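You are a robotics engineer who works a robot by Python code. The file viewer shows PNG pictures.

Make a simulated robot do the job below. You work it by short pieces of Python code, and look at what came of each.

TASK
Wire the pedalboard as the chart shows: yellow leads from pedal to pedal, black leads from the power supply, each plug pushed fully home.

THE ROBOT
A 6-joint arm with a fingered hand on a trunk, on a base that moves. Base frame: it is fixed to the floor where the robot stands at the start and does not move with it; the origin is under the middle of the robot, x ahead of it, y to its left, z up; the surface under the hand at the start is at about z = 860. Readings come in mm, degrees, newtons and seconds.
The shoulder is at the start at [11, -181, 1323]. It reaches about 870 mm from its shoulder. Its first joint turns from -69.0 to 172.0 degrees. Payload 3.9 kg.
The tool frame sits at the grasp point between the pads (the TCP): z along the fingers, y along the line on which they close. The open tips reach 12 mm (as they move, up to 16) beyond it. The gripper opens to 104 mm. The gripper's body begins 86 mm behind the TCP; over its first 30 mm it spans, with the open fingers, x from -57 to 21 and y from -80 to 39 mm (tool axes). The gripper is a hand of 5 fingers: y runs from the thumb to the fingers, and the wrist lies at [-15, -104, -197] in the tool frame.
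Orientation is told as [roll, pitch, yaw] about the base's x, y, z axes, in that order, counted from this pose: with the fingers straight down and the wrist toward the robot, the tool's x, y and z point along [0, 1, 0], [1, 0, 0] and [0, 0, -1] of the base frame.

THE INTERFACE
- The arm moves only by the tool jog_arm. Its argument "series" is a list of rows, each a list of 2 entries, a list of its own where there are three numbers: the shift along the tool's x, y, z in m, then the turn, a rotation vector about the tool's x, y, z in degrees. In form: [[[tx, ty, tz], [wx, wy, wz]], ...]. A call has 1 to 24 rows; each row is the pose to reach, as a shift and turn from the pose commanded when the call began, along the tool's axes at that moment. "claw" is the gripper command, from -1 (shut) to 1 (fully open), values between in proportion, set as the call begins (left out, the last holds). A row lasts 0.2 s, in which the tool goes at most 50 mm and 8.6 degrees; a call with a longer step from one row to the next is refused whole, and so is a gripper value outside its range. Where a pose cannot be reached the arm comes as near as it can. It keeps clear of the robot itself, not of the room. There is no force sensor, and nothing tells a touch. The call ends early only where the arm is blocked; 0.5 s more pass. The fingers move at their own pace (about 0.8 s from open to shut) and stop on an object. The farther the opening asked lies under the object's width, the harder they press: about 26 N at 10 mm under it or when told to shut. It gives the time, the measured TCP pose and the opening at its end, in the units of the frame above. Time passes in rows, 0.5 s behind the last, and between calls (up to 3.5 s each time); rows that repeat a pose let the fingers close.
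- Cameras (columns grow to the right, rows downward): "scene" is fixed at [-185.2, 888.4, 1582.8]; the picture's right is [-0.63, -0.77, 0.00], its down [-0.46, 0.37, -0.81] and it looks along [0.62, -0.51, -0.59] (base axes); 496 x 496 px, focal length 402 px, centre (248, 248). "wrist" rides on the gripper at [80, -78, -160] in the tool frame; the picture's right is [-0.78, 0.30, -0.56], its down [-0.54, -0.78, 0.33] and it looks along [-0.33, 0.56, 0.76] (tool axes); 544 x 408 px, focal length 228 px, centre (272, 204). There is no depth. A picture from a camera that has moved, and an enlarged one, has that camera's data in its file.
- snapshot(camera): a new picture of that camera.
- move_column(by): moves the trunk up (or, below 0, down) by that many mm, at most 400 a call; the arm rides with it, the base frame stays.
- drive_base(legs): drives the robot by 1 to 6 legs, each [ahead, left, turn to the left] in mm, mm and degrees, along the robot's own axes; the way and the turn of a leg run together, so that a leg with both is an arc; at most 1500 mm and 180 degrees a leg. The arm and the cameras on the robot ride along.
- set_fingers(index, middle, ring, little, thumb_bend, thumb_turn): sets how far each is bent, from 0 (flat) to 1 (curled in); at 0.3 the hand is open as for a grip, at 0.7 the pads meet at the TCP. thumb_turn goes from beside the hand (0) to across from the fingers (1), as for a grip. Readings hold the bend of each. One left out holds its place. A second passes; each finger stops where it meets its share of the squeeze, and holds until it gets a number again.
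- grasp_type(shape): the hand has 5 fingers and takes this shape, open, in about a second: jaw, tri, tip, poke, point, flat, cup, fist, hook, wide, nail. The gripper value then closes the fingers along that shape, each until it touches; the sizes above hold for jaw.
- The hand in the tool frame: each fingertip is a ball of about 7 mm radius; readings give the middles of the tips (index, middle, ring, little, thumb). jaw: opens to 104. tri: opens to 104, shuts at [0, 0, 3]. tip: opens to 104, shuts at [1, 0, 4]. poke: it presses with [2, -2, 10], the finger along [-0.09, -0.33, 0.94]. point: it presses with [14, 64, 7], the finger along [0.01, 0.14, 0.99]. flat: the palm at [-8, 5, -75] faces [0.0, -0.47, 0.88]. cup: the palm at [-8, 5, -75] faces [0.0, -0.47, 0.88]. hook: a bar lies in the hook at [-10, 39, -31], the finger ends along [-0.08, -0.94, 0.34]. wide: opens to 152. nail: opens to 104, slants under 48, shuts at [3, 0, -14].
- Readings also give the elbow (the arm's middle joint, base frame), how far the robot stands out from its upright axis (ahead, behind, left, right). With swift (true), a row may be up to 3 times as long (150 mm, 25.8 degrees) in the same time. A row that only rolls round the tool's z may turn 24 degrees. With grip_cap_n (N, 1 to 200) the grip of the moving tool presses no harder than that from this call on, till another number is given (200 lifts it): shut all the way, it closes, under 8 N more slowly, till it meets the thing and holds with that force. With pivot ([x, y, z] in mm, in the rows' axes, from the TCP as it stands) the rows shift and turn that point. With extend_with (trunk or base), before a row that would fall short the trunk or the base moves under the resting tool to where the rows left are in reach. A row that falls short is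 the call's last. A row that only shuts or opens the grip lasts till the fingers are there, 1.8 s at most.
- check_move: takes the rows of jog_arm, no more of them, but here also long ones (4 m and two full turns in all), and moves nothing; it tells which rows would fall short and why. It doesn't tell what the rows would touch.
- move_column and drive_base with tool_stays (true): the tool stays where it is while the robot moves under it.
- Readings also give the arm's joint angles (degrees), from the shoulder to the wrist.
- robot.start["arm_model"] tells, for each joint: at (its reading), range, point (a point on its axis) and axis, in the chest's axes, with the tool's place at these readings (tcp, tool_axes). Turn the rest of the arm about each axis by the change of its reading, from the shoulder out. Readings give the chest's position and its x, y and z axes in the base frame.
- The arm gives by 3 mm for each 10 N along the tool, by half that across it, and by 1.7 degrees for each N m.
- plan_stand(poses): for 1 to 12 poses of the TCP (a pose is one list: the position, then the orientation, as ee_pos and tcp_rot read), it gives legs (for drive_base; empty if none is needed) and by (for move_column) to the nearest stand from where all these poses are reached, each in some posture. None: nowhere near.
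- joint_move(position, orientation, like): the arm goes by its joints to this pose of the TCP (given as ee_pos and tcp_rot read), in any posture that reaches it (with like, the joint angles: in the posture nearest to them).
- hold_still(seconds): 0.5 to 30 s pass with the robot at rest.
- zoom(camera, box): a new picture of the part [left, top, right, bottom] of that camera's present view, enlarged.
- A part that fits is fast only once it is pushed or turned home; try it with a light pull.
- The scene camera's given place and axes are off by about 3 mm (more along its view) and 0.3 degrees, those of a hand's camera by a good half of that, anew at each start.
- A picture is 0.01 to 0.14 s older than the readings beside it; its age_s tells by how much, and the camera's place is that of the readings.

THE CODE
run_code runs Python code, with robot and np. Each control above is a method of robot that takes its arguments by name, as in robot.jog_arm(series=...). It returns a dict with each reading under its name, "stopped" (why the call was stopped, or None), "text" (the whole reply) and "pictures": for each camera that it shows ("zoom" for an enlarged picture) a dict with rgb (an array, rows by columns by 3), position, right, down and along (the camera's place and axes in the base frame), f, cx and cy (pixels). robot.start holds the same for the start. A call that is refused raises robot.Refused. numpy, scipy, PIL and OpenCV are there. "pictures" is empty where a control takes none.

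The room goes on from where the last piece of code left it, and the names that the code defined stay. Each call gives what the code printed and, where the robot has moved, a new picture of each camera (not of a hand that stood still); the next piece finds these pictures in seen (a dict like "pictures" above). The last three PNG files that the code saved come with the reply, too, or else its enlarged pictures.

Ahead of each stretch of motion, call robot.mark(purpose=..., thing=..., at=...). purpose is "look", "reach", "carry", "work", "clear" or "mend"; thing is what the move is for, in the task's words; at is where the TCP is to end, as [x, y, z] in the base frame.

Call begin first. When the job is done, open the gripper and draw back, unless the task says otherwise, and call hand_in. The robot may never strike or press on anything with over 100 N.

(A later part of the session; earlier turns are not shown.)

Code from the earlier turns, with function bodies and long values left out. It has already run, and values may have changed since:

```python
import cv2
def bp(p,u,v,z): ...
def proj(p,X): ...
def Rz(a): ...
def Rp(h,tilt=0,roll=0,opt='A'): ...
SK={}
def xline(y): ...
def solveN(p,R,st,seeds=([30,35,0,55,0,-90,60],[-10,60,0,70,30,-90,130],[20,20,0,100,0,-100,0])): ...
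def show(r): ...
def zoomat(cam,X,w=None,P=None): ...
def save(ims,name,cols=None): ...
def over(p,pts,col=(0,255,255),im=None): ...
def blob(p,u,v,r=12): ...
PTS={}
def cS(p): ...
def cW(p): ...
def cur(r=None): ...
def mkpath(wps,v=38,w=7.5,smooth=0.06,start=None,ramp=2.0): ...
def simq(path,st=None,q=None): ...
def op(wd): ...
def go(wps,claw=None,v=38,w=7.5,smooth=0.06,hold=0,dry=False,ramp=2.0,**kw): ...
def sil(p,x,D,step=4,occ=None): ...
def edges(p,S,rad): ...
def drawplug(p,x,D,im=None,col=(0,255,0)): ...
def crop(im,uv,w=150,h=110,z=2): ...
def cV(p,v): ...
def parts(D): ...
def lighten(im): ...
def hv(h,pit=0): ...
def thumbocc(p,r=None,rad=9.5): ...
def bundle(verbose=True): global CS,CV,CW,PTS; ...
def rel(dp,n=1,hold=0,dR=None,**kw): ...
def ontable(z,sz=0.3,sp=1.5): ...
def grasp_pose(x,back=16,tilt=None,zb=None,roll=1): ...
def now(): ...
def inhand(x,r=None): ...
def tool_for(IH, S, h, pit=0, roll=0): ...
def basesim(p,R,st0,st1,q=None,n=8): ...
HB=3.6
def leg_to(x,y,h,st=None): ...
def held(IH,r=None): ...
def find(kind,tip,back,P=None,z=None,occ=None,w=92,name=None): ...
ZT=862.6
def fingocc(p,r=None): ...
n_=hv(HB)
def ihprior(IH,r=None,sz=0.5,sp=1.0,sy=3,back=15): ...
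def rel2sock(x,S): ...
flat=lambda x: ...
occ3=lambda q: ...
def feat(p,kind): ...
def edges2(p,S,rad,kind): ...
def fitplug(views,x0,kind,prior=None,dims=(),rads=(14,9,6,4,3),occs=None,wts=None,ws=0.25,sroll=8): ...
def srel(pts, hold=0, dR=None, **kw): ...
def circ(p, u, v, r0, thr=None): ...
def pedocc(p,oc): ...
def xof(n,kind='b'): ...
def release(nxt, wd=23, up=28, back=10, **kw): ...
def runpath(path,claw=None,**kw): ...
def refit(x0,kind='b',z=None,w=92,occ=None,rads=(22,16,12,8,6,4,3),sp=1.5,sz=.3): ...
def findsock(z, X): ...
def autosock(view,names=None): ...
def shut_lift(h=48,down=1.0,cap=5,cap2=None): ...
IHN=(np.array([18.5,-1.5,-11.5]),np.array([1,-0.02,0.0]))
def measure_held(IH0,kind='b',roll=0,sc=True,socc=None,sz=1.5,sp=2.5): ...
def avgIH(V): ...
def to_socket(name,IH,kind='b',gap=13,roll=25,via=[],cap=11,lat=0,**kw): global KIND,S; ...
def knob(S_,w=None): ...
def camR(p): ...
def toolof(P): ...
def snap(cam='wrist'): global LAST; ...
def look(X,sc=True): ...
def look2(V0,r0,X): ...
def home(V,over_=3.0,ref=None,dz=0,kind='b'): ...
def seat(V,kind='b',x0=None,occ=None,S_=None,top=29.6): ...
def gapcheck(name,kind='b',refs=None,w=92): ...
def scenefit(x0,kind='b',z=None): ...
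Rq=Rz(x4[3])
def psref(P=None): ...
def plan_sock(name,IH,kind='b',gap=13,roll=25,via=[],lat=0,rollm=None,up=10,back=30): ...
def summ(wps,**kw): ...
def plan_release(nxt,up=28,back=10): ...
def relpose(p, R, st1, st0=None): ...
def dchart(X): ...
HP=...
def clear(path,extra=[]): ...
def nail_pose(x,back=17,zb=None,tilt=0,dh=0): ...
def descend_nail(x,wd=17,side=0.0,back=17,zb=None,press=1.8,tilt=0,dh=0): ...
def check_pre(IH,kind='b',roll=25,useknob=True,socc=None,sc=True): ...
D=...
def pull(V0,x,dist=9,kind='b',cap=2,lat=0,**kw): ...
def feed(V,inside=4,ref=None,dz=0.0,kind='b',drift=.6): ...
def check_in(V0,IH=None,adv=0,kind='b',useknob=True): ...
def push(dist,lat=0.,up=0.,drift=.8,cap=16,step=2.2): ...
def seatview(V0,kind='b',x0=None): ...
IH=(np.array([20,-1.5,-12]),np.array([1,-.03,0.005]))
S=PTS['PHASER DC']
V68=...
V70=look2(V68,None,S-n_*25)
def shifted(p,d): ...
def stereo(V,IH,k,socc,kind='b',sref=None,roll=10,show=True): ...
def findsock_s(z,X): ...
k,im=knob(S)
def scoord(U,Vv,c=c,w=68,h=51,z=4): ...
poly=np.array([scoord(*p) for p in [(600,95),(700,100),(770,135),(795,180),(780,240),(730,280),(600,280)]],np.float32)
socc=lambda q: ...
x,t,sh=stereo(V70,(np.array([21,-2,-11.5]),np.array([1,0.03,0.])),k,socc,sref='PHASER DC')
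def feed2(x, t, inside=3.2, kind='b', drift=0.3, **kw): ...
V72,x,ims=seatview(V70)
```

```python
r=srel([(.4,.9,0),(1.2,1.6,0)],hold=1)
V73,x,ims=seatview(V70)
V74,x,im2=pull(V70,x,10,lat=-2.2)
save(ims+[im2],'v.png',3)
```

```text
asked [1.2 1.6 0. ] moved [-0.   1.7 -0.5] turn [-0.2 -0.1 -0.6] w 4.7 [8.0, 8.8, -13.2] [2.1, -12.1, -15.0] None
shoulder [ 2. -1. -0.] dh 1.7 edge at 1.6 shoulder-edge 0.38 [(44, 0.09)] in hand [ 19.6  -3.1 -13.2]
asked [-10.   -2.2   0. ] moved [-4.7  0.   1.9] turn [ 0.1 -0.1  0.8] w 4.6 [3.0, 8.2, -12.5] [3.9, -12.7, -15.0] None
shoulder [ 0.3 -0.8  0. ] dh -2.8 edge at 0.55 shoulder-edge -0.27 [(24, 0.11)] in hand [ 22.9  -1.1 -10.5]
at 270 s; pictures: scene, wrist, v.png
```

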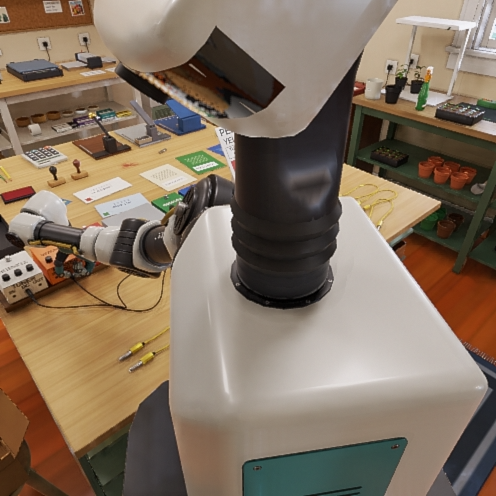

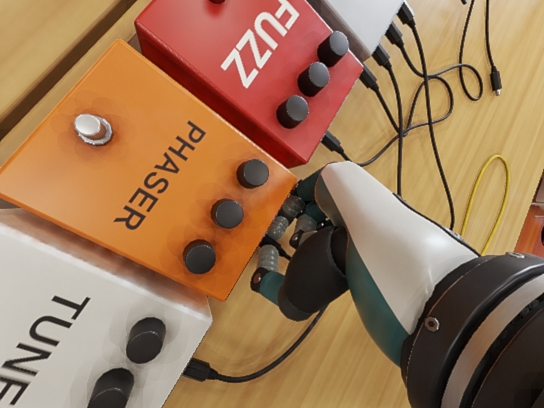

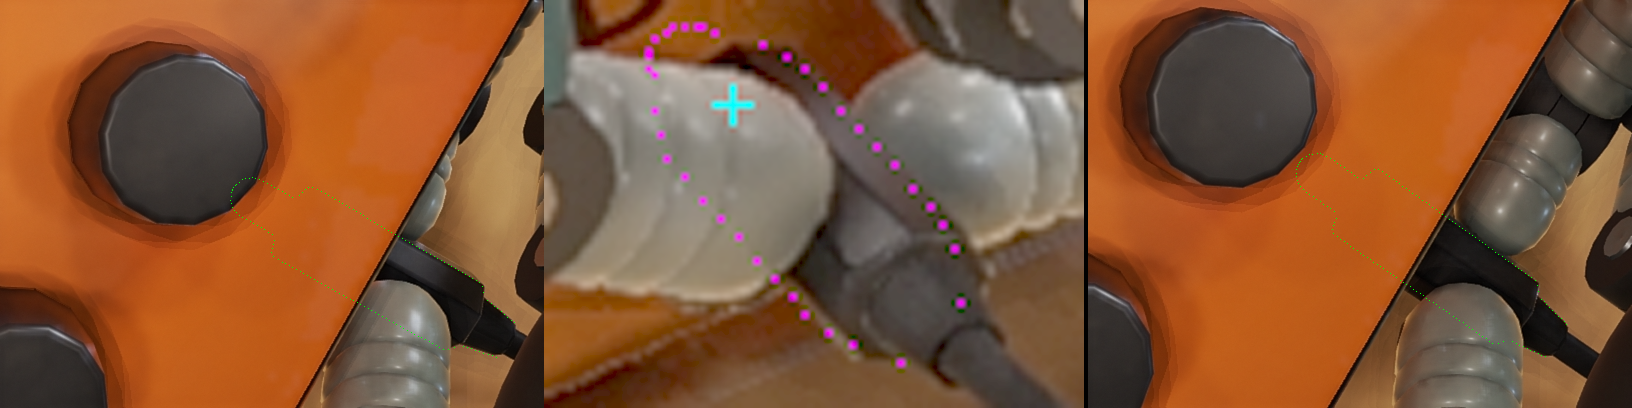

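```python
x8,im=find('b',(499,96),(493,66),occ=lambda q:False)
pg,Rg=nail_pose(x8,18.5)
st1=(xline(190)+4,190,59,0);ph,Rh=relpose(pg+[0,0,75],Rg,st1);print(solveN(pg,Rg,st1),ph)
p,R=cur();nxt=[(p+[-45,15,58],Rp(22,0,12)),(ph,Rh)]
Q=summ(plan_release(nxt))
robot.mark(purpose='clear',thing='black plug in PHASER DC',at=ph.tolist())
r=release(nxt,wd=22,w=8)
robot.mark(purpose='reach',thing='black lead plug',at=pg.tolist())
r=show(robot.drive_base(legs=[leg_to(*st1[:3])]))
snap();snap('scene');x8,im=refit(x8,rads=(30,22,16,12,8,6,4,3))
save([im,zoomat('scene',(190,255),125)],'v.png')
```

```text
b [530.2 324.8 867.6 148.2   0.   -7.3] len 47.2 err [(171, 0.17)]
[-15.9  42.4   0.  107.   31.2 -50.9  15.8] [520.6 870.9 930.6]
24 min [ -23.3   46.5    0.    51.5   21.5 -106.8   33.5    0. ] max [ 27.4  61.8   0.  117.5  35.3 -49.3 118.9   0. ] step 8.183466809479476
t 276.4 stopped None pos [519.6, 870.9, 928.8] rot [0.2, 0.1, 58.4] w 23.1 q [-21.1, 58.8, 0.0, 117.1, 35.1, -50.9, 31.0] base [-34.1, 747.1, 59.0] trunk [-425.0, 32.0]
t 281.3 stopped None pos [542.6, 312.1, 928.0] rot [0.1, 0.1, 58.4] w 23.1 q [-21.2, 58.9, 0.0, 117.0, 35.0, -50.8, 31.1] base [-18.1, 191.9, 59.1] trunk [-425.0, 32.0]
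plug [530.3 327.6 867.7 147.7  -0.3  -5. ] moved [ 0.1  2.8  0.1 -0.5] [(158, 0.14)]
at 281 s; pictures: scene, wrist, v.png
```

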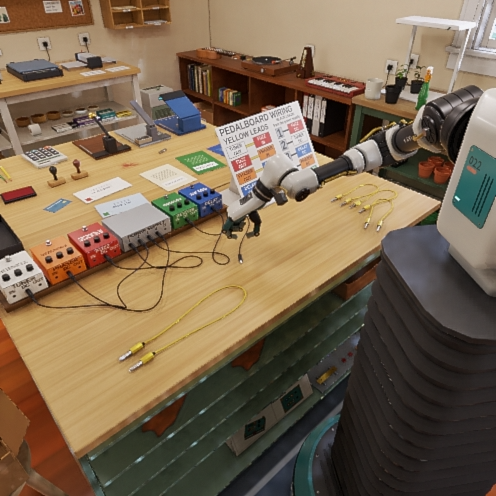

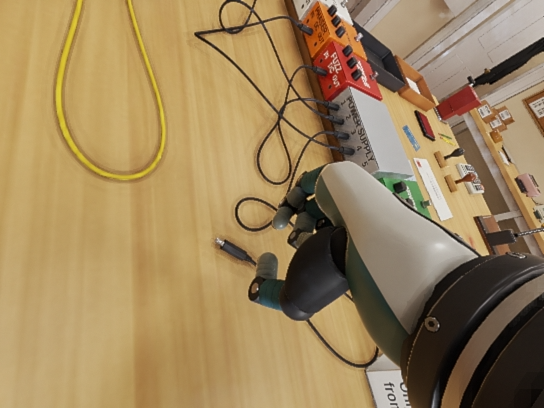

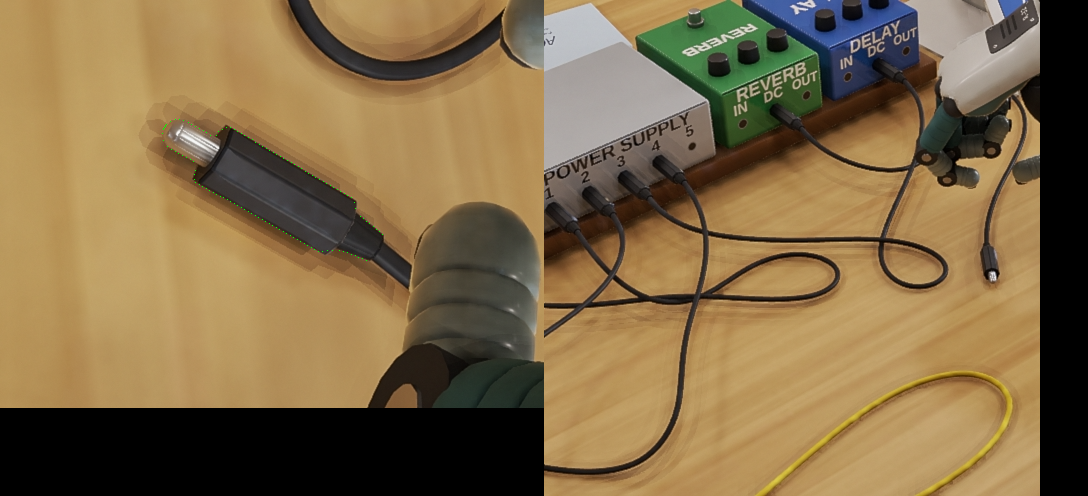

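```python
def inplug(x,pts,z=None,P=None):
    P=cW(P or seen['wrist']);return [np.round(Rz(x[3]).T@(bp(P,u,v,z or ZT+2)-x[:3]),0)[:2].tolist() for u,v in pts]
print(inplug(x8,[(237,212),(239,222),(245,228),(253,230),(262,228),(271,222)]))
```

```text
[[1.0, -43.0], [-7.0, -33.0], [-16.0, -31.0], [-26.0, -34.0], [-36.0, -43.0], [-45.0, -57.0]]
at 281 s; pictures: none, as the robot has not moved
```

```python
pg,Rg=nail_pose(x8,18.5);d=hv(x8[3]);pg=pg+hv(x8[3]+90)*1.0
path=mkpath([(pg+d*25+[0,0,18],Rg),(pg+d*25+[0,0,-.8],Rg)],v=18,smooth=.08)
path+=mkpath([(pg+[0,0,-1.2],Rg)],v=7,start=path[-1],ramp=1)
r=runpath(path,claw=op(20))
print('err',Rz(x8[3]).T@(cur()[0]-pg))
V75=look(x8[:3]-d*12+hv(x8[3]-90)*12)
save([drawplug(cW(V75['a']),x8,D),lighten(crop(V75['s']['rgb'],(248,248),136,102,2))],'v.png')
```

```text
t 284.7 stopped None pos [546.0, 314.3, 852.6] rot [0.1, 0.0, 57.9] w 19.4 q [-14.1, 41.0, 0.0, 105.6, 30.9, -51.5, 14.5] base [-18.0, 191.9, 59.1] trunk [-425.0, 32.0]
err [ 0.5  1.8 -3. ]
at 285 s; pictures: scene, wrist, v.png
```

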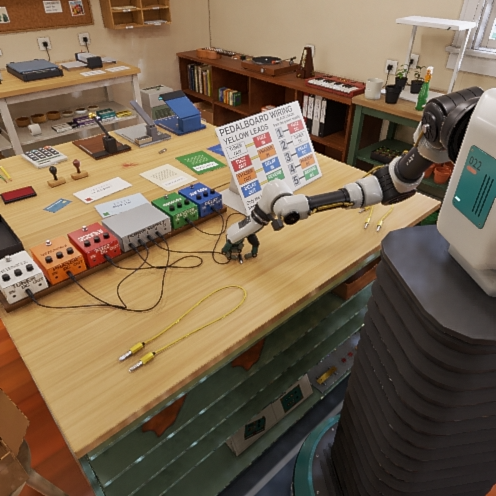

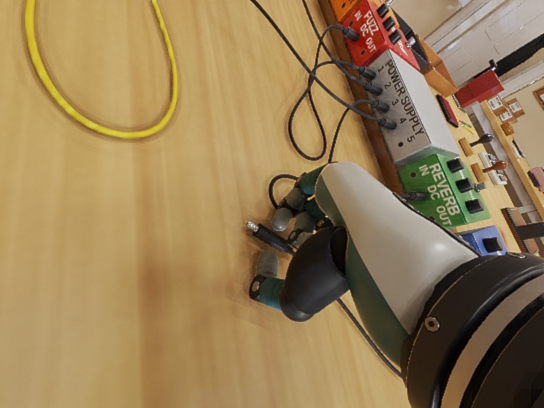

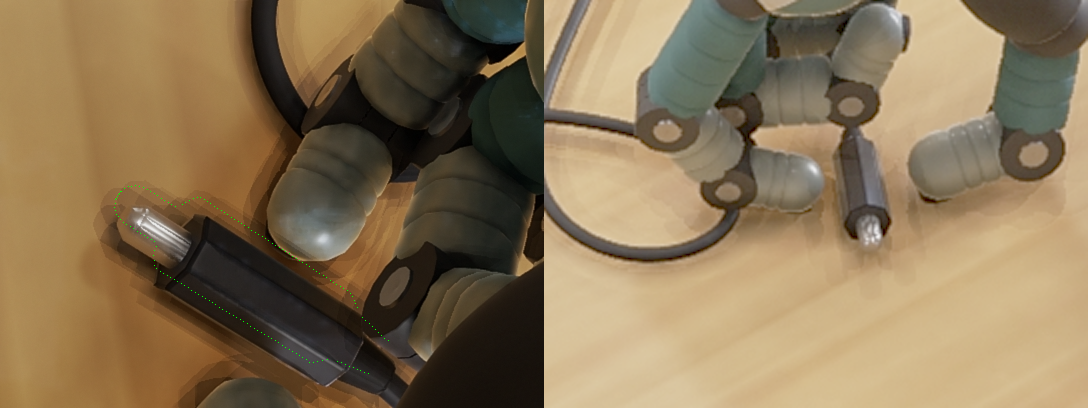

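```python
import inspect
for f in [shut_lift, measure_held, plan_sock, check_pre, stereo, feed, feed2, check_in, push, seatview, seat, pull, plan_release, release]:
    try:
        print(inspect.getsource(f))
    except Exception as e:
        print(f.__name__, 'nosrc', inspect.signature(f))
show()
```

```text
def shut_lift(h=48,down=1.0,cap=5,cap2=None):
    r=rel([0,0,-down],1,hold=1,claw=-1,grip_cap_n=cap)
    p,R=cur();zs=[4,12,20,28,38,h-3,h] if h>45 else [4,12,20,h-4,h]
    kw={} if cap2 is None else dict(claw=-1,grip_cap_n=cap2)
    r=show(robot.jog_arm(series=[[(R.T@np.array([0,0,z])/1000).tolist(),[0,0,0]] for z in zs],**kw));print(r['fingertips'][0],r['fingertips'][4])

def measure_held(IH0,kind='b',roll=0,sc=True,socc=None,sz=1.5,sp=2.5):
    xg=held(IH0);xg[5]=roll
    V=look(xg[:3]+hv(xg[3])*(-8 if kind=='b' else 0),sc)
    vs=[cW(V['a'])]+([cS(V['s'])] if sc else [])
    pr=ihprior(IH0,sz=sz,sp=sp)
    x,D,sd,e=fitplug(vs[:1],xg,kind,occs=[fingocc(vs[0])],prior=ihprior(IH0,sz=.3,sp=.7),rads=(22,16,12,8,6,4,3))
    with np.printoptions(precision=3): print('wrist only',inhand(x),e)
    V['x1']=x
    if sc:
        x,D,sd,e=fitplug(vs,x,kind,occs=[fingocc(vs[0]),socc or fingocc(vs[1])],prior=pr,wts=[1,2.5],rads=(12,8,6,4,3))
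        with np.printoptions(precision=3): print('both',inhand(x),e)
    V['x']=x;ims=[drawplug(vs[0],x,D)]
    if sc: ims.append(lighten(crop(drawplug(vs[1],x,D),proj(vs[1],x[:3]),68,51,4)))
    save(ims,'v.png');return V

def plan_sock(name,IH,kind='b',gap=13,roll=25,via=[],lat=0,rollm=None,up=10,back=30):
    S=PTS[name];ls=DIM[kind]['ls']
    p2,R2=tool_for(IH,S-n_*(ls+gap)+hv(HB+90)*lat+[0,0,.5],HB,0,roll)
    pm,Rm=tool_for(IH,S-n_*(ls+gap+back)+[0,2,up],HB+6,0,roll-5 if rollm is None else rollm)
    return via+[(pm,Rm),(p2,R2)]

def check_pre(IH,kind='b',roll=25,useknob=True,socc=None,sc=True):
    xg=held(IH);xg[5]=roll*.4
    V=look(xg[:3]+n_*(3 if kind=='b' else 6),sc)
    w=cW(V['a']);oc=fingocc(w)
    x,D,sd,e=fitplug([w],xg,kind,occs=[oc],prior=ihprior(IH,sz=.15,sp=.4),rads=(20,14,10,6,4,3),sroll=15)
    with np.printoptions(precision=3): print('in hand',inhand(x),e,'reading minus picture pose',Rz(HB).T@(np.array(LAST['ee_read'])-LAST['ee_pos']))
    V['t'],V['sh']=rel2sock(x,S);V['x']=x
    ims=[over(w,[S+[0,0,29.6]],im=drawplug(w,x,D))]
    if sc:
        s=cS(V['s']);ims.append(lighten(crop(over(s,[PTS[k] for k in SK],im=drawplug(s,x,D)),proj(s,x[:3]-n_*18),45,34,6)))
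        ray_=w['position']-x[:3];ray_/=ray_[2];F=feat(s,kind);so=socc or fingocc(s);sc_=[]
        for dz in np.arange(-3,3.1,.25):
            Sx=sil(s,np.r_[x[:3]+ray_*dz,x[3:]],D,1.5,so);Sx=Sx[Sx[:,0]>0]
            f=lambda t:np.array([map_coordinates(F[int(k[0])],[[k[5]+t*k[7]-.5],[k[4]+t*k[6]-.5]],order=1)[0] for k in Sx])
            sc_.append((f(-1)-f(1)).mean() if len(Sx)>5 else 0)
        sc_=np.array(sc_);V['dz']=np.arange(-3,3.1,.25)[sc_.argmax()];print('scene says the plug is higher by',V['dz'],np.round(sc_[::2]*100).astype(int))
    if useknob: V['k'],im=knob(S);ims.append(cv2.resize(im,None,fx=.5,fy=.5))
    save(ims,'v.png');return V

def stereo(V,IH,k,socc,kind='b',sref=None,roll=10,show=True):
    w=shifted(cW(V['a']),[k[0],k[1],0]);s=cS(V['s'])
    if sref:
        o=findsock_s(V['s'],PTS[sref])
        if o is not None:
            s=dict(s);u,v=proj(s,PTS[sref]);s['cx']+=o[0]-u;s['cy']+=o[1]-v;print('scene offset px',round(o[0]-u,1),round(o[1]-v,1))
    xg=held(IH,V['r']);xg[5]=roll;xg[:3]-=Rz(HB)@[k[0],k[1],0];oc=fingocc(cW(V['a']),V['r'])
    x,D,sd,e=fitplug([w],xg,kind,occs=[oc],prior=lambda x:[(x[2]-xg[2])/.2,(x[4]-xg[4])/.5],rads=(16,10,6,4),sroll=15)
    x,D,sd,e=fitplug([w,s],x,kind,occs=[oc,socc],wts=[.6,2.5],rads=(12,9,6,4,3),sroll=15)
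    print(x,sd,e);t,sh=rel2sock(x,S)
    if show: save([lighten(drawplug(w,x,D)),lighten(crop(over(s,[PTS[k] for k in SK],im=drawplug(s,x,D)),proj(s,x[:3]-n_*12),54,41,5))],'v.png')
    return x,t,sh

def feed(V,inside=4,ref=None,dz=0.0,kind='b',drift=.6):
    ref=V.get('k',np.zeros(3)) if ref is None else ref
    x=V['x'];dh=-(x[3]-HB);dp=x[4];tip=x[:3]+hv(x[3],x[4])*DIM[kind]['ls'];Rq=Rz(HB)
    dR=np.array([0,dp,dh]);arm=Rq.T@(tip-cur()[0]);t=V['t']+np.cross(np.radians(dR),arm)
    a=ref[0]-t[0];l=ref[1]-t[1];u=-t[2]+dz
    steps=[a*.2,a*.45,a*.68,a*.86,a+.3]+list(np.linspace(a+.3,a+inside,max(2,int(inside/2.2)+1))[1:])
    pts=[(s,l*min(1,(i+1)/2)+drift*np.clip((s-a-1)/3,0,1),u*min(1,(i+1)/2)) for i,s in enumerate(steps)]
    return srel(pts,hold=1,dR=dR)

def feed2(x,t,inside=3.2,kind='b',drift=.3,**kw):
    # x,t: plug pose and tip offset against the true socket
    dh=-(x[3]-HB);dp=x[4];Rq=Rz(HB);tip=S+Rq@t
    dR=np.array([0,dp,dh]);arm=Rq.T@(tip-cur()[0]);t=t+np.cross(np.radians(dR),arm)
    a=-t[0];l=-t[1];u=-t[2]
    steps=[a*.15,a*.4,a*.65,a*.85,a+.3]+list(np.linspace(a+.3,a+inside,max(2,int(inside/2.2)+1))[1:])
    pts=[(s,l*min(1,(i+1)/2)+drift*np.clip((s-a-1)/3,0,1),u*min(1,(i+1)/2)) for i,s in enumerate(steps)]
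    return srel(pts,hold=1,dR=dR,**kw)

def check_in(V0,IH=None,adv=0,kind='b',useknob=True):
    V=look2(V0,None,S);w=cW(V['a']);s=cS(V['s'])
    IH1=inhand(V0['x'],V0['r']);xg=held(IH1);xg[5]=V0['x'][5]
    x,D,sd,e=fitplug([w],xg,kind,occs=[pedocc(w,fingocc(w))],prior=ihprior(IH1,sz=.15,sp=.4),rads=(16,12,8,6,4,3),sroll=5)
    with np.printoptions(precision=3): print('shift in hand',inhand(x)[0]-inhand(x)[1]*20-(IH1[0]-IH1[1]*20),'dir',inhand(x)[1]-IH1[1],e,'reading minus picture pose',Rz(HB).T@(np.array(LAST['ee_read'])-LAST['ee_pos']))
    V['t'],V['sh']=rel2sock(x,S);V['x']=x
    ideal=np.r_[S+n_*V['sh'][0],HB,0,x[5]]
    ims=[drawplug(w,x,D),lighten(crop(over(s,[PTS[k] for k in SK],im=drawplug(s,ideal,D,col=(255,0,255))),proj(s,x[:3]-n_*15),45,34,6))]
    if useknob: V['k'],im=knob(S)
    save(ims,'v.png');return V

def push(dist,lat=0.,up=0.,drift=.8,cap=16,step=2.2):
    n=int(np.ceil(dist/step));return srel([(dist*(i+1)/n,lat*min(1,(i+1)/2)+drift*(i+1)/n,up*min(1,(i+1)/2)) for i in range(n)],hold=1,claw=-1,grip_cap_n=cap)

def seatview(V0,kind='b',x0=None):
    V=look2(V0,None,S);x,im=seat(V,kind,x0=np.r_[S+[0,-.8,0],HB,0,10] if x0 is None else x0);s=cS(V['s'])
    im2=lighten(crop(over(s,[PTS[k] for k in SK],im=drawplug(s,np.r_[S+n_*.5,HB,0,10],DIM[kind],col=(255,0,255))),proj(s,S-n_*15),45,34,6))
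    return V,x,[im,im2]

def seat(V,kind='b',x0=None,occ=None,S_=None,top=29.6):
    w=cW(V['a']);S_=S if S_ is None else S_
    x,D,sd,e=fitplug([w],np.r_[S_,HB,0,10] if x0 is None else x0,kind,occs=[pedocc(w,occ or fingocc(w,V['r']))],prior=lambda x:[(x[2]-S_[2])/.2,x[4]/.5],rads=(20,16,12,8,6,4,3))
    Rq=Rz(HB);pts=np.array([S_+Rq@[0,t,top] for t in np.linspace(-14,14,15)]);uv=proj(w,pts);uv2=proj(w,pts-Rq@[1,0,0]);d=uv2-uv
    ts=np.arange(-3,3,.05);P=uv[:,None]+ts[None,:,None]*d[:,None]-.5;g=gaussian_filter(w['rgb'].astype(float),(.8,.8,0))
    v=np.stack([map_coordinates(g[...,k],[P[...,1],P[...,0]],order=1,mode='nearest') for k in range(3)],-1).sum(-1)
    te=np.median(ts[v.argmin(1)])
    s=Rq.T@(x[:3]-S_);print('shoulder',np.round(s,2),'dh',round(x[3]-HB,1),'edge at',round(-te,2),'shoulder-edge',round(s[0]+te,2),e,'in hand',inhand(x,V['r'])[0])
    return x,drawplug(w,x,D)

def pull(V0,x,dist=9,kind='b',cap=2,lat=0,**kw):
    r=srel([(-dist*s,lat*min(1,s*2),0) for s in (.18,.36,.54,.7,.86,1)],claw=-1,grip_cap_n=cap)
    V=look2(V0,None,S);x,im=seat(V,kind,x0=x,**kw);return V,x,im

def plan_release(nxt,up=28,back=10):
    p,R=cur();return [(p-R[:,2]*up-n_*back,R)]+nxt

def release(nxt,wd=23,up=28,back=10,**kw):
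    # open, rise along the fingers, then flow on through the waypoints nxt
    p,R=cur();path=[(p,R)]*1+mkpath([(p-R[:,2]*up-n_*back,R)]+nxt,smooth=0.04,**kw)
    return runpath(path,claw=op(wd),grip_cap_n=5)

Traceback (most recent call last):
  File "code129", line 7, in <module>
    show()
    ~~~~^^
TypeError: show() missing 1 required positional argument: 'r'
at 285 s; pictures: none, as the robot has not moved
```

```python
a=snap('wrist');s=snap('scene')
z=zoomat('scene',np.array([545,315,870.]),90)
save([a['rgb'],s['rgb'],z['rgb']],'v.png',3)
print(LAST['ee_pos'],LAST['fingertips'],LAST.keys())
```

```text
[546.056641320481, 312.91710052999247, 855.0978871549115] [[3.0, 17.8, -12.6], [-8.9, -4.0, -46.7], [-25.4, -6.5, -54.8], [-35.5, -8.2, -62.2], [1.4, -18.5, -15.0]] dict_keys(['stopped', 'text', 'time', 'ee_pos', 'tcp_rot', 'width', 'shape', 'bend', 'fingertips', 'joint angles', 'elbow', "joints allow a turn about the tool's z of", 'trunk travel left (down, up)', 'robot x, y, heading', 'stands out', 'chest position', 'chest axes', 'pictures', 'ee_read'])
at 285 s; pictures: v.png
```

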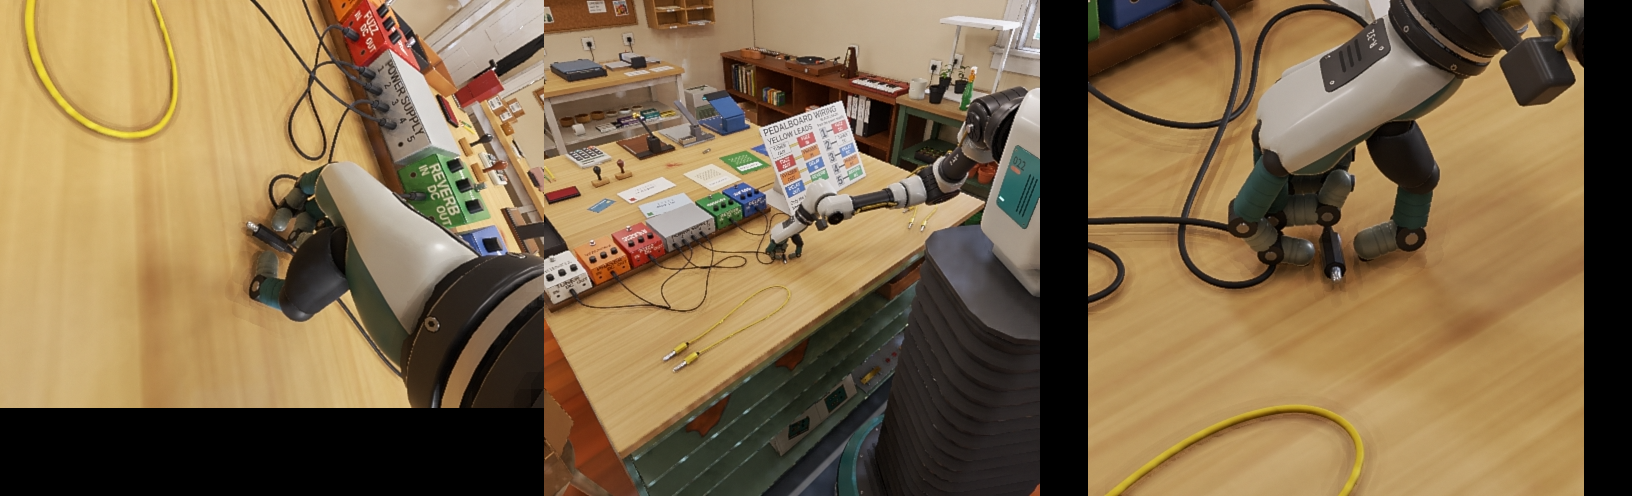

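```python
robot.mark(purpose='carry',thing="black lead's free plug (REVERB DC to power supply 5)",at=[546,314,901])
shut_lift(h=48,down=0.2,cap=5,cap2=9)
KIND='b';S=PTS['5']
V76=measure_held((np.array([20,-1.5,-12]),IHN[1]))
```

```text
t 286.3 stopped None pos [546.0, 314.3, 852.7] rot [0.1, 0.0, 57.9] w 6.8 q [-14.1, 41.1, 0.0, 105.6, 30.9, -51.5, 14.5] base [-18.1, 191.9, 59.1] trunk [-425.0, 32.0]
tips [4.6, 8.8, -13.6] [3.4, -12.9, -14.9]
t 288.0 stopped None pos [546.4, 315.0, 902.8] rot [0.1, 0.0, 57.9] w 5.3 q [-17.2, 50.4, 0.0, 113.0, 33.4, -53.2, 23.5] base [-18.1, 191.9, 59.1] trunk [-425.0, 32.0]
[3.9, 8.7, -13.4] [3.4, -12.9, -14.9]
wrist only (array([ 20.27 ,  -2.319, -12.   ]), array([ 1.   , -0.029,  0.002])) [(109, 0.37)]
both (array([19.505, -1.289, -9.942]), array([ 1.   , -0.019,  0.023])) [(111, 0.56), (24, 0.47)]
at 288 s; pictures: scene, wrist, v.png
```

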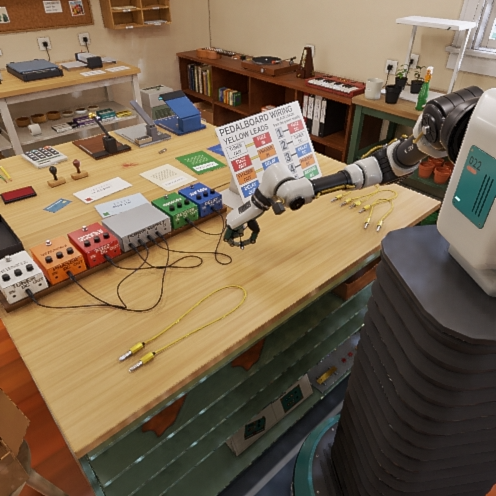

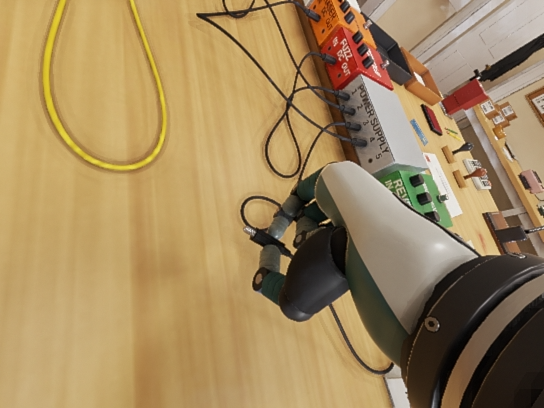

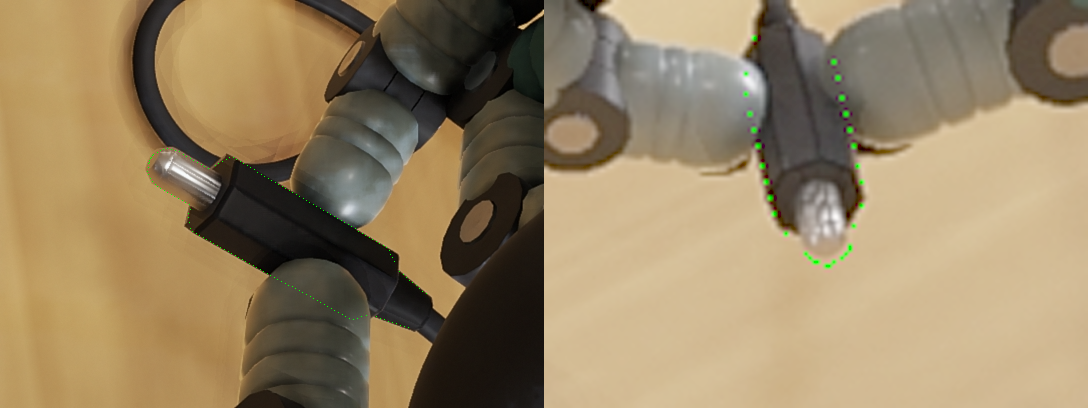

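```python
IH=(np.array([20,-1.9,-11.4]),np.array([1,-.025,.006]))
S=PTS['5'];print(S)
for yb in (440,455,470):
    st1=(xline(yb)+4,yb,59,0)
    pv,Rv=tool_for(IH,S-n_*105+[0,12,50],HB+35,0,8)
    p1,R1=relpose(pv,Rv,st1);print(yb,p1)
    Q=summ([(p1,R1)])
    path=mkpath(plan_sock('5',IH,lat=-.8,roll=27,up=20,rollm=21),start=(pv,Rv))
    Q2=simq(path,st=st1,q=Q[-1,:7]);print(Q2.min(0),Q2.max(0),Q2[-1])
    print(clear(mkpath([(p1,R1)])),clear(path))
print(HP)
```

```text
[765.  433.8 902.1]
440 [644.8 180.  940.5]
18 min [ -22.3   54.     0.    97.3   20.  -104.7   27.7    0. ] max [ -2.4  56.8   0.  113.4  34.1 -50.4 114.    0. ] step 8.84497028742151
[  -1.5   47.6    0.    56.5   28.3 -104.7  114.6    0. ] [ 23.2  53.9   0.   96.1  35.  -95.  125.    0. ] [ 23.2  47.6   0.   56.5  34.6 -95.  122.5   0. ]
{'cam': 169, 'wrist': 200, 'mcp': 88, 'pip': 67, 'thumbIP': 126, 'thumb': 139, 'little': 109, 'back': 125, 'tips': 85} {'cam': 245, 'wrist': 241, 'mcp': 205, 'pip': 211, 'thumbIP': 298, 'thumb': 269, 'little': 226, 'back': 209, 'tips': 263}
455 [645.5 165.  940.5]
18 min [ -24.2   54.1    0.    99.2   20.9 -101.    27.8    0. ] max [ -7.9  60.8   0.  113.6  34.1 -50.3 118.1   0. ] step 9.288571778668953
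[  -6.8   49.6    0.    57.7   33.9 -101.9  118.4    0. ] [ 20.6  59.2   0.   98.   38.3 -94.3 125.7   0. ] [ 20.6  49.6   0.   57.7  37.3 -94.3 122.6   0. ]
{'cam': 160, 'wrist': 195, 'mcp': 89, 'pip': 68, 'thumbIP': 120, 'thumb': 134, 'little': 108, 'back': 123, 'tips': 82} {'cam': 245, 'wrist': 241, 'mcp': 205, 'pip': 211, 'thumbIP': 298, 'thumb': 269, 'little': 226, 'back': 209, 'tips': 263}
470 [646.2 150.  940.5]
18 min [-27.6  54.1   0.  101.1  21.3 -95.4  27.8   0. ] max [-15.   68.5   0.  113.8  40.5 -50.2 123.3   0. ] step 9.76291048491138
[-13.5  51.6   0.   58.7  40.1 -99.2 122.7   0. ] [ 18.   65.9   0.   99.8  41.7 -93.3 126.5   0. ] [ 18.   51.6   0.   58.7  40.1 -93.3 122.7   0. ]
{'cam': 152, 'wrist': 192, 'mcp': 89, 'pip': 69, 'thumbIP': 115, 'thumb': 130, 'little': 107, 'back': 123, 'tips': 81} {'cam': 245, 'wrist': 241, 'mcp': 205, 'pip': 211, 'thumbIP': 298, 'thumb': 269, 'little': 226, 'back': 209, 'tips': 263}
{'cam': ([84, -85, -169], 28), 'wrist': ([-15, -104, -197], 60), 'mcp': ([12, 30, -75], 13), 'pip': ([6, 50, -33], 9), 'thumbIP': ([2, -40, -15], 10), 'thumb': ([2, -48, -70], 22), 'little': ([-48, 30, -45], 12), 'back': ([0, -10, -120], 28), 'tips': ([2, 0, -5], 14)}
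at 288 s; pictures: none, as the robot has not moved
```

```python
yb=440;st1=(xline(yb)+4,yb,59,0)
pv,Rv=tool_for(IH,S-n_*115+[0,48,65],HB+45,0,5)
p1,R1=relpose(pv,Rv,st1);print(p1)
p,R=cur()
w1=[(p+[8,-5,35],R),(p1,R1)]
Q=summ(w1)
path=mkpath(plan_sock('5',IH,lat=-.8,roll=27,up=20,rollm=21),start=(pv,Rv))
Q2=simq(path,st=st1,q=Q[-1,:7]);print(Q2.min(0),Q2.max(0),Q2[-1])
assert Q[:,7].max()<.5 and Q2[:,7].max()<.5 and Q[:,1].max()<74 and Q2[:,1].max()<74
robot.mark(purpose='carry',thing="black lead's plug to power supply socket 5",at=[round(v) for v in path[-1][0]])
go(w1)
show(robot.drive_base(legs=[leg_to(*st1[:3])]))
wps=plan_sock('5',IH,lat=-.8,roll=27,up=20,rollm=21);summ(wps)
go(wps,v=28)
V77=check_pre(IH,roll=27,useknob=False)
```

```text
[637.6 212.4 955.5]
18 min [ -28.9   47.5    0.    99.5   16.6 -107.2   27.6    0. ] max [  2.3  70.5   0.  116.3  35.5 -45.4 101.7   0. ] step 11.940415276494782
[   2.7   47.6    0.    56.5   17.5 -107.2  103.     0. ] [ 23.2  49.6   0.   98.6  34.8 -95.  124.9   0. ] [ 23.2  47.6   0.   56.5  34.6 -95.  122.5   0. ]
t 291.9 stopped None pos [638.1, 213.5, 955.6] rot [0.0, 4.7, -43.1] w 4.9 q [4.0, 44.7, 0.0, 99.8, 13.0, -109.2, 100.4] base [-18.1, 191.9, 59.1] trunk [-425.0, 32.0]
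tips [3.9, 8.7, -13.4] [3.4, -12.9, -14.9]
t 294.4 stopped None pos [638.9, 464.1, 956.5] rot [0.0, 4.6, -43.1] w 4.9 q [4.0, 44.7, 0.0, 99.8, 13.0, -109.1, 100.4] base [-15.1, 439.4, 58.9] trunk [-425.0, 32.0]
10 min [   4.6   45.4    0.    58.2   14.5 -108.5  101.2    0. ] max [ 22.2  49.5   0.   97.9  35.4 -95.4 125.5   0. ] step 8.129896185395125
t 297.4 stopped None pos [721.1, 431.2, 891.5] rot [-0.5, 27.0, -88.1] w 4.9 q [20.1, 48.3, 0.0, 61.3, 36.5, -96.0, 125.3] base [-15.1, 439.3, 58.9] trunk [-425.0, 32.0]
tips [3.9, 8.7, -13.4] [2.8, -12.1, -15.7]
in hand (array([ 20.27 ,  -2.363, -11.402]), array([ 0.999, -0.045,  0.007])) [(134, 0.5)] reading minus picture pose [-0.495  0.376 -0.306]
tip rel socket (along,left,up) [-13.6  -3.6   0.8] shoulder [-23.2  -3.8   0.8] dh 1.0 pitch 0.4
scene says the plug is higher by 0.5 [ 5  5  3  3  5  9 15 16  8 -4 -6 -5 -4]
at 297 s; pictures: scene, wrist, v.png
```

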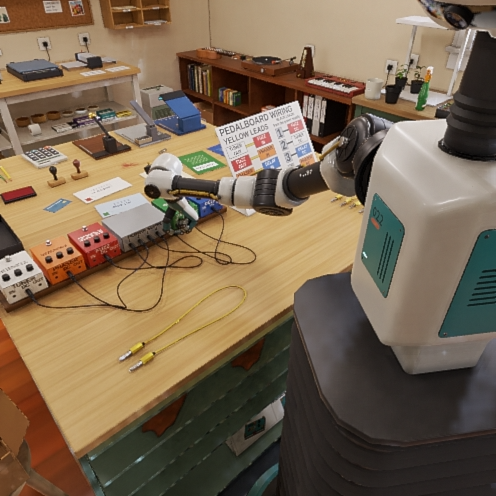

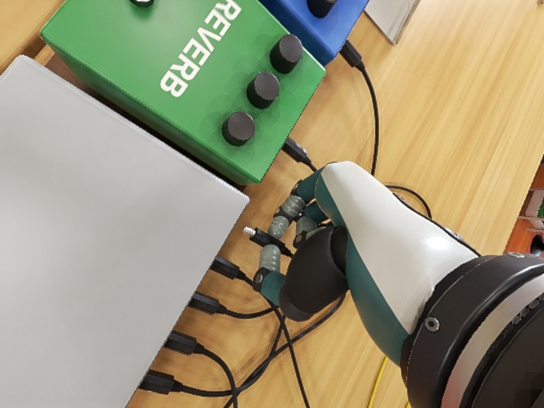

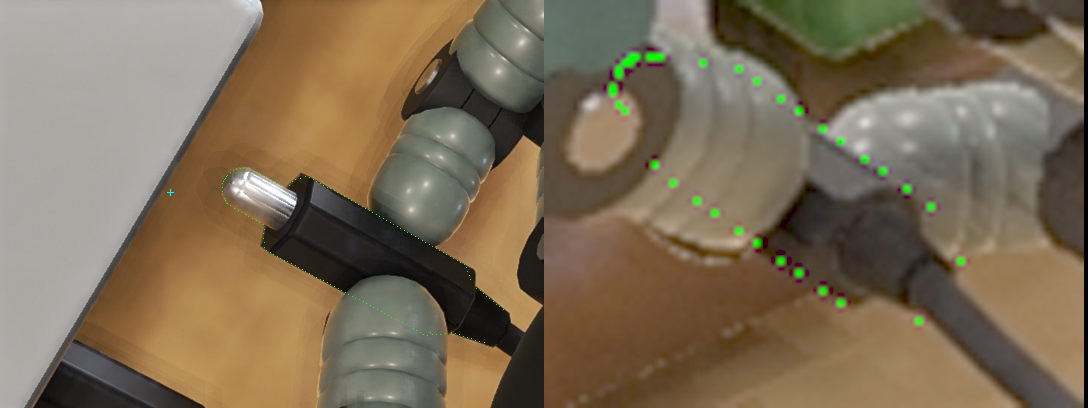

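```python
ims=[];refs={}
for nm in ['4','3','2']:
    S_=PTS[nm];z=cW(zoomat('wrist',S_-n_*14,92))
    A=proj(z,S_+[0,0,31]+hv(HB+90)*30);B=proj(z,S_+[0,0,31]-hv(HB+90)*30);nn=np.array([(B-A)[1],-(B-A)[0]]);nn/=np.linalg.norm(nn);nn*=np.sign(nn[0])
    fo=fingocc(z)
    x,D,sd,e=fitplug([z],np.r_[S_+[0,-1,0],HB,0,0],'b',occs=[lambda q:fo(q) or (q-A)@nn<10],prior=lambda x:[(x[2]-S_[2])/.1,x[4]/.5,(x[3]-HB)/1.],rads=(16,12,8,6,4,3),sroll=20)
    refs[nm]=Rz(HB).T@(x[:3]-S_);print(nm,refs[nm].round(2),round(x[3]-HB,1),e);ims.append(drawplug(z,x,D))
psref()
# right side of the supply
S5=PTS['5'];z=cW(zoomat('wrist',S5+Rq@[10,-20,31.5],92));Rq=Rz(HB)
ims.append(over(z,[S5+Rq@[t,-20,31.5] for t in (0,10,20,30)]+[S5+Rq@[0,t,31.5] for t in (-10,0,10)]))
save(ims,'v.png',2)
```

```text
4 [ 0.6 -1.6  0. ] -0.5 [(122, 0.31)]
3 [ 0.8 -1.8  0. ] 1.6 [(127, 1.25)]
2 [ 0.9 -1.4  0. ] -0.6 [(133, 1.01)]
supply left side offset -0.4 2.24
at 297 s; pictures: v.png
```

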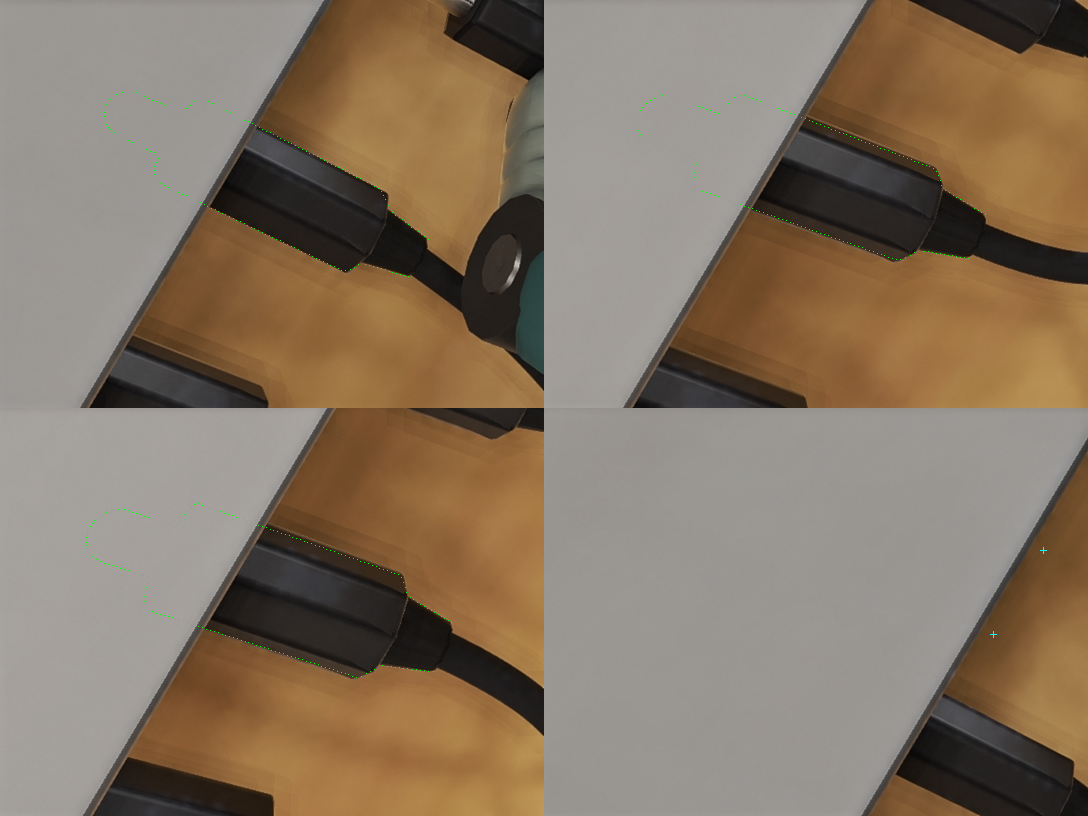

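```python
robot.mark(purpose='work',thing="push the black plug home in power supply socket 5",at=[745,435,891])
feed(V77,inside=3.6,ref=np.array([.7,-1.6,0]),dz=-.3)
V78=check_in(V77,useknob=False)
```

```text
asked [17.8  3.1 -0.9] moved [17.9  3.6 -1. ] turn [ 0.1  0.3 -0.9] w 4.8 [3.9, 8.7, -13.4] [1.6, -13.4, -16.4] None
shift in hand [-1.477  0.055 -0.001] dir [ 0.001  0.013 -0.   ] [(52, 0.24)] reading minus picture pose [-0.047  0.864 -0.797]
tip rel socket (along,left,up) [ 2.9 -1.7  0.3] shoulder [-6.7 -1.6  0.3] dh -0.7 pitch -0.2
at 299 s; pictures: scene, wrist, v.png
```

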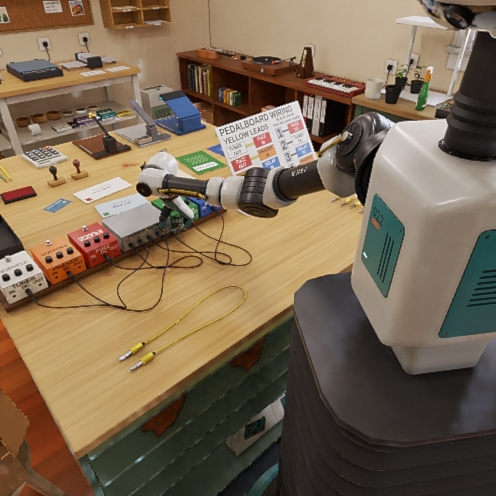

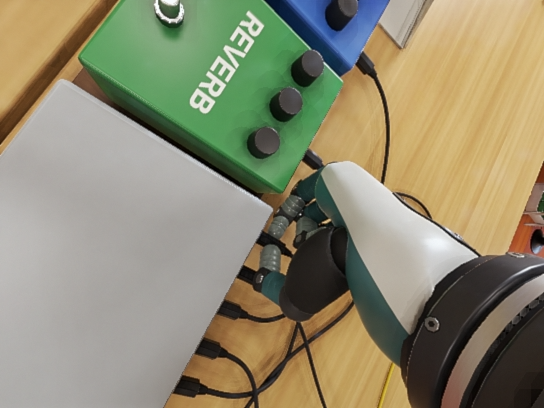

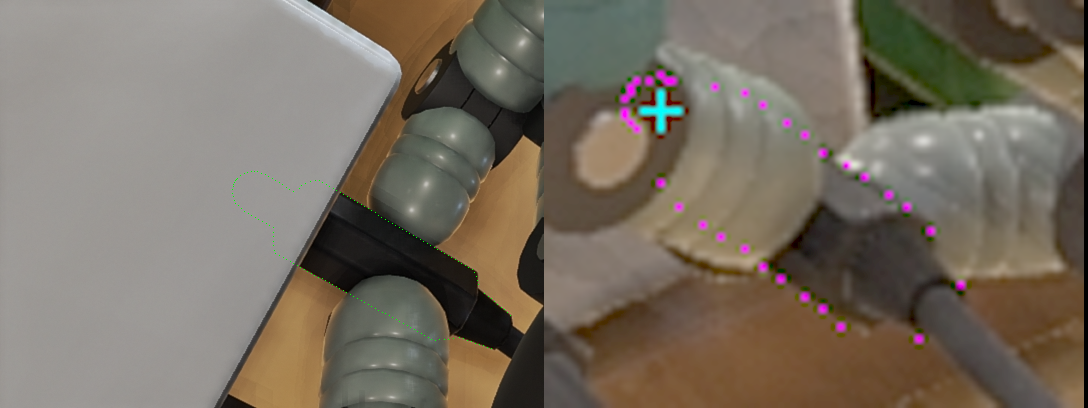

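```python
push(10.6,lat=0,up=-.2,drift=.7,cap=15)
V79,xs,ims=seatview(V77,x0=np.r_[S+[0,-1.5,0],HB,0,10])
ims2=[]
for nm in ['4']:
    S_=PTS[nm];z=cW(zoomat('wrist',S_-n_*14,92));ims2.append(z['rgb'])
save(ims+ims2,'v.png')
```

```text
asked [10.6  0.7 -0.2] moved [7.  1.2 0.1] turn [0.1 0.  0. ] w 4.1 [3.1, 8.2, -13.1] [0.9, -11.9, -16.1] None
shoulder [ 0.4 -1.1  0. ] dh -0.7 edge at 0.8 shoulder-edge -0.43 [(38, 0.2)] in hand [ 16.2  -1.3 -11.4]
at 300 s; pictures: scene, wrist, v.png
```

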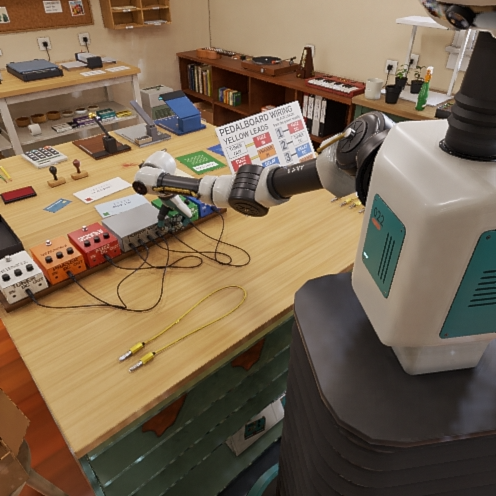

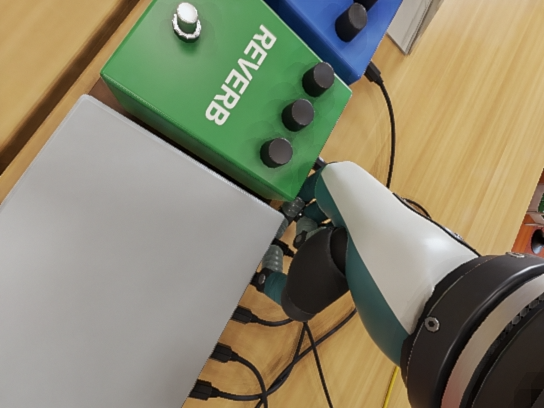

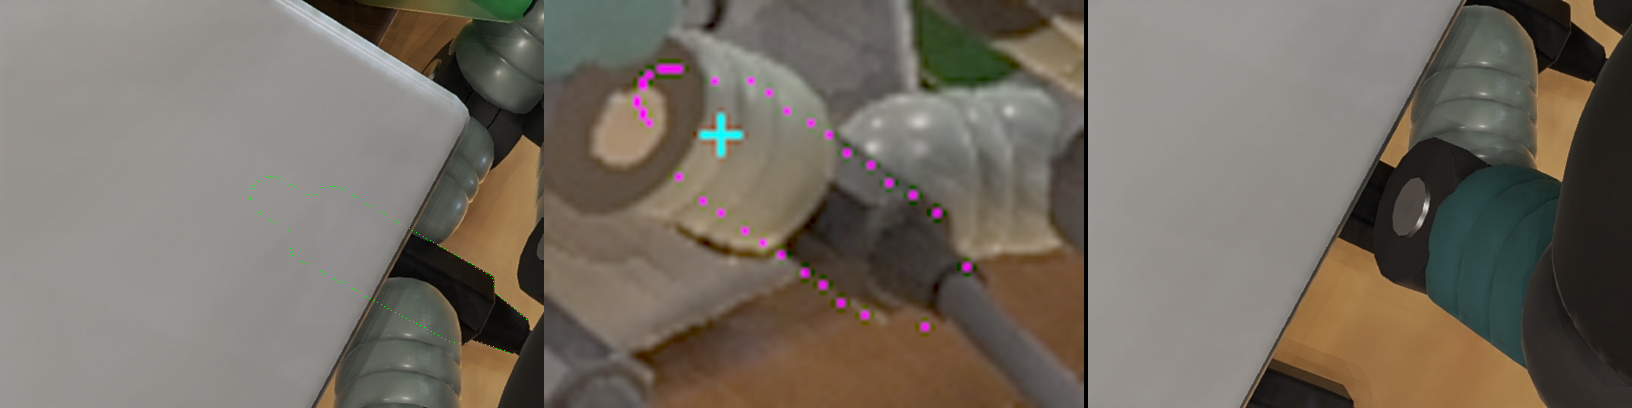

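```python
def nbfit(nm,kind='b',top=31):
    S_=PTS[nm];z=cW(zoomat('wrist',S_-n_*16,92))
    A=proj(z,S_+[0,0,top]+hv(HB+90)*30);B=proj(z,S_+[0,0,top]-hv(HB+90)*30);nn=np.array([(B-A)[1],-(B-A)[0]]);nn/=np.linalg.norm(nn);nn*=np.sign(nn[0])
    fo=fingocc(z)
    x,D,sd,e=fitplug([z],np.r_[S_+[0,-1,0],HB,0,0],kind,occs=[lambda q:fo(q) or (q-A)@nn<10],prior=lambda x:[(x[2]-S_[2])/.1,x[4]/.5,(x[3]-HB)/1.],rads=(16,12,8,6,4,3),sroll=20)
    d=Rz(HB).T@(x[:3]-S_);print(nm,d.round(2),round(x[3]-HB,1),e);return d,drawplug(z,x,D)
robot.mark(purpose='work',thing="light pull on the black plug in supply socket 5",at=[737,435,891])
V80,xs2,im=pull(V77,xs,dist=9,lat=-1)
save([im]+[nbfit(k)[1] for k in '32'],'v.png')
```

```text
asked [-9 -1  0] moved [-7.2 -0.9  0.2] turn [-0.  -0.1 -0.1] w 5.0 [4.0, 8.9, -12.9] [3.1, -13.4, -16.3] None
shoulder [-0.2 -0.9 -0. ] dh -3.8 edge at -0.45 shoulder-edge 0.28 [(31, 0.29)] in hand [ 23.1  -1.7 -11.5]
3 [-0.1 -0.7  0. ] 1.6 [(97, 1.23)]
2 [-0.1 -0.1  0. ] -0.4 [(100, 0.91)]
at 302 s; pictures: scene, wrist, v.png
```

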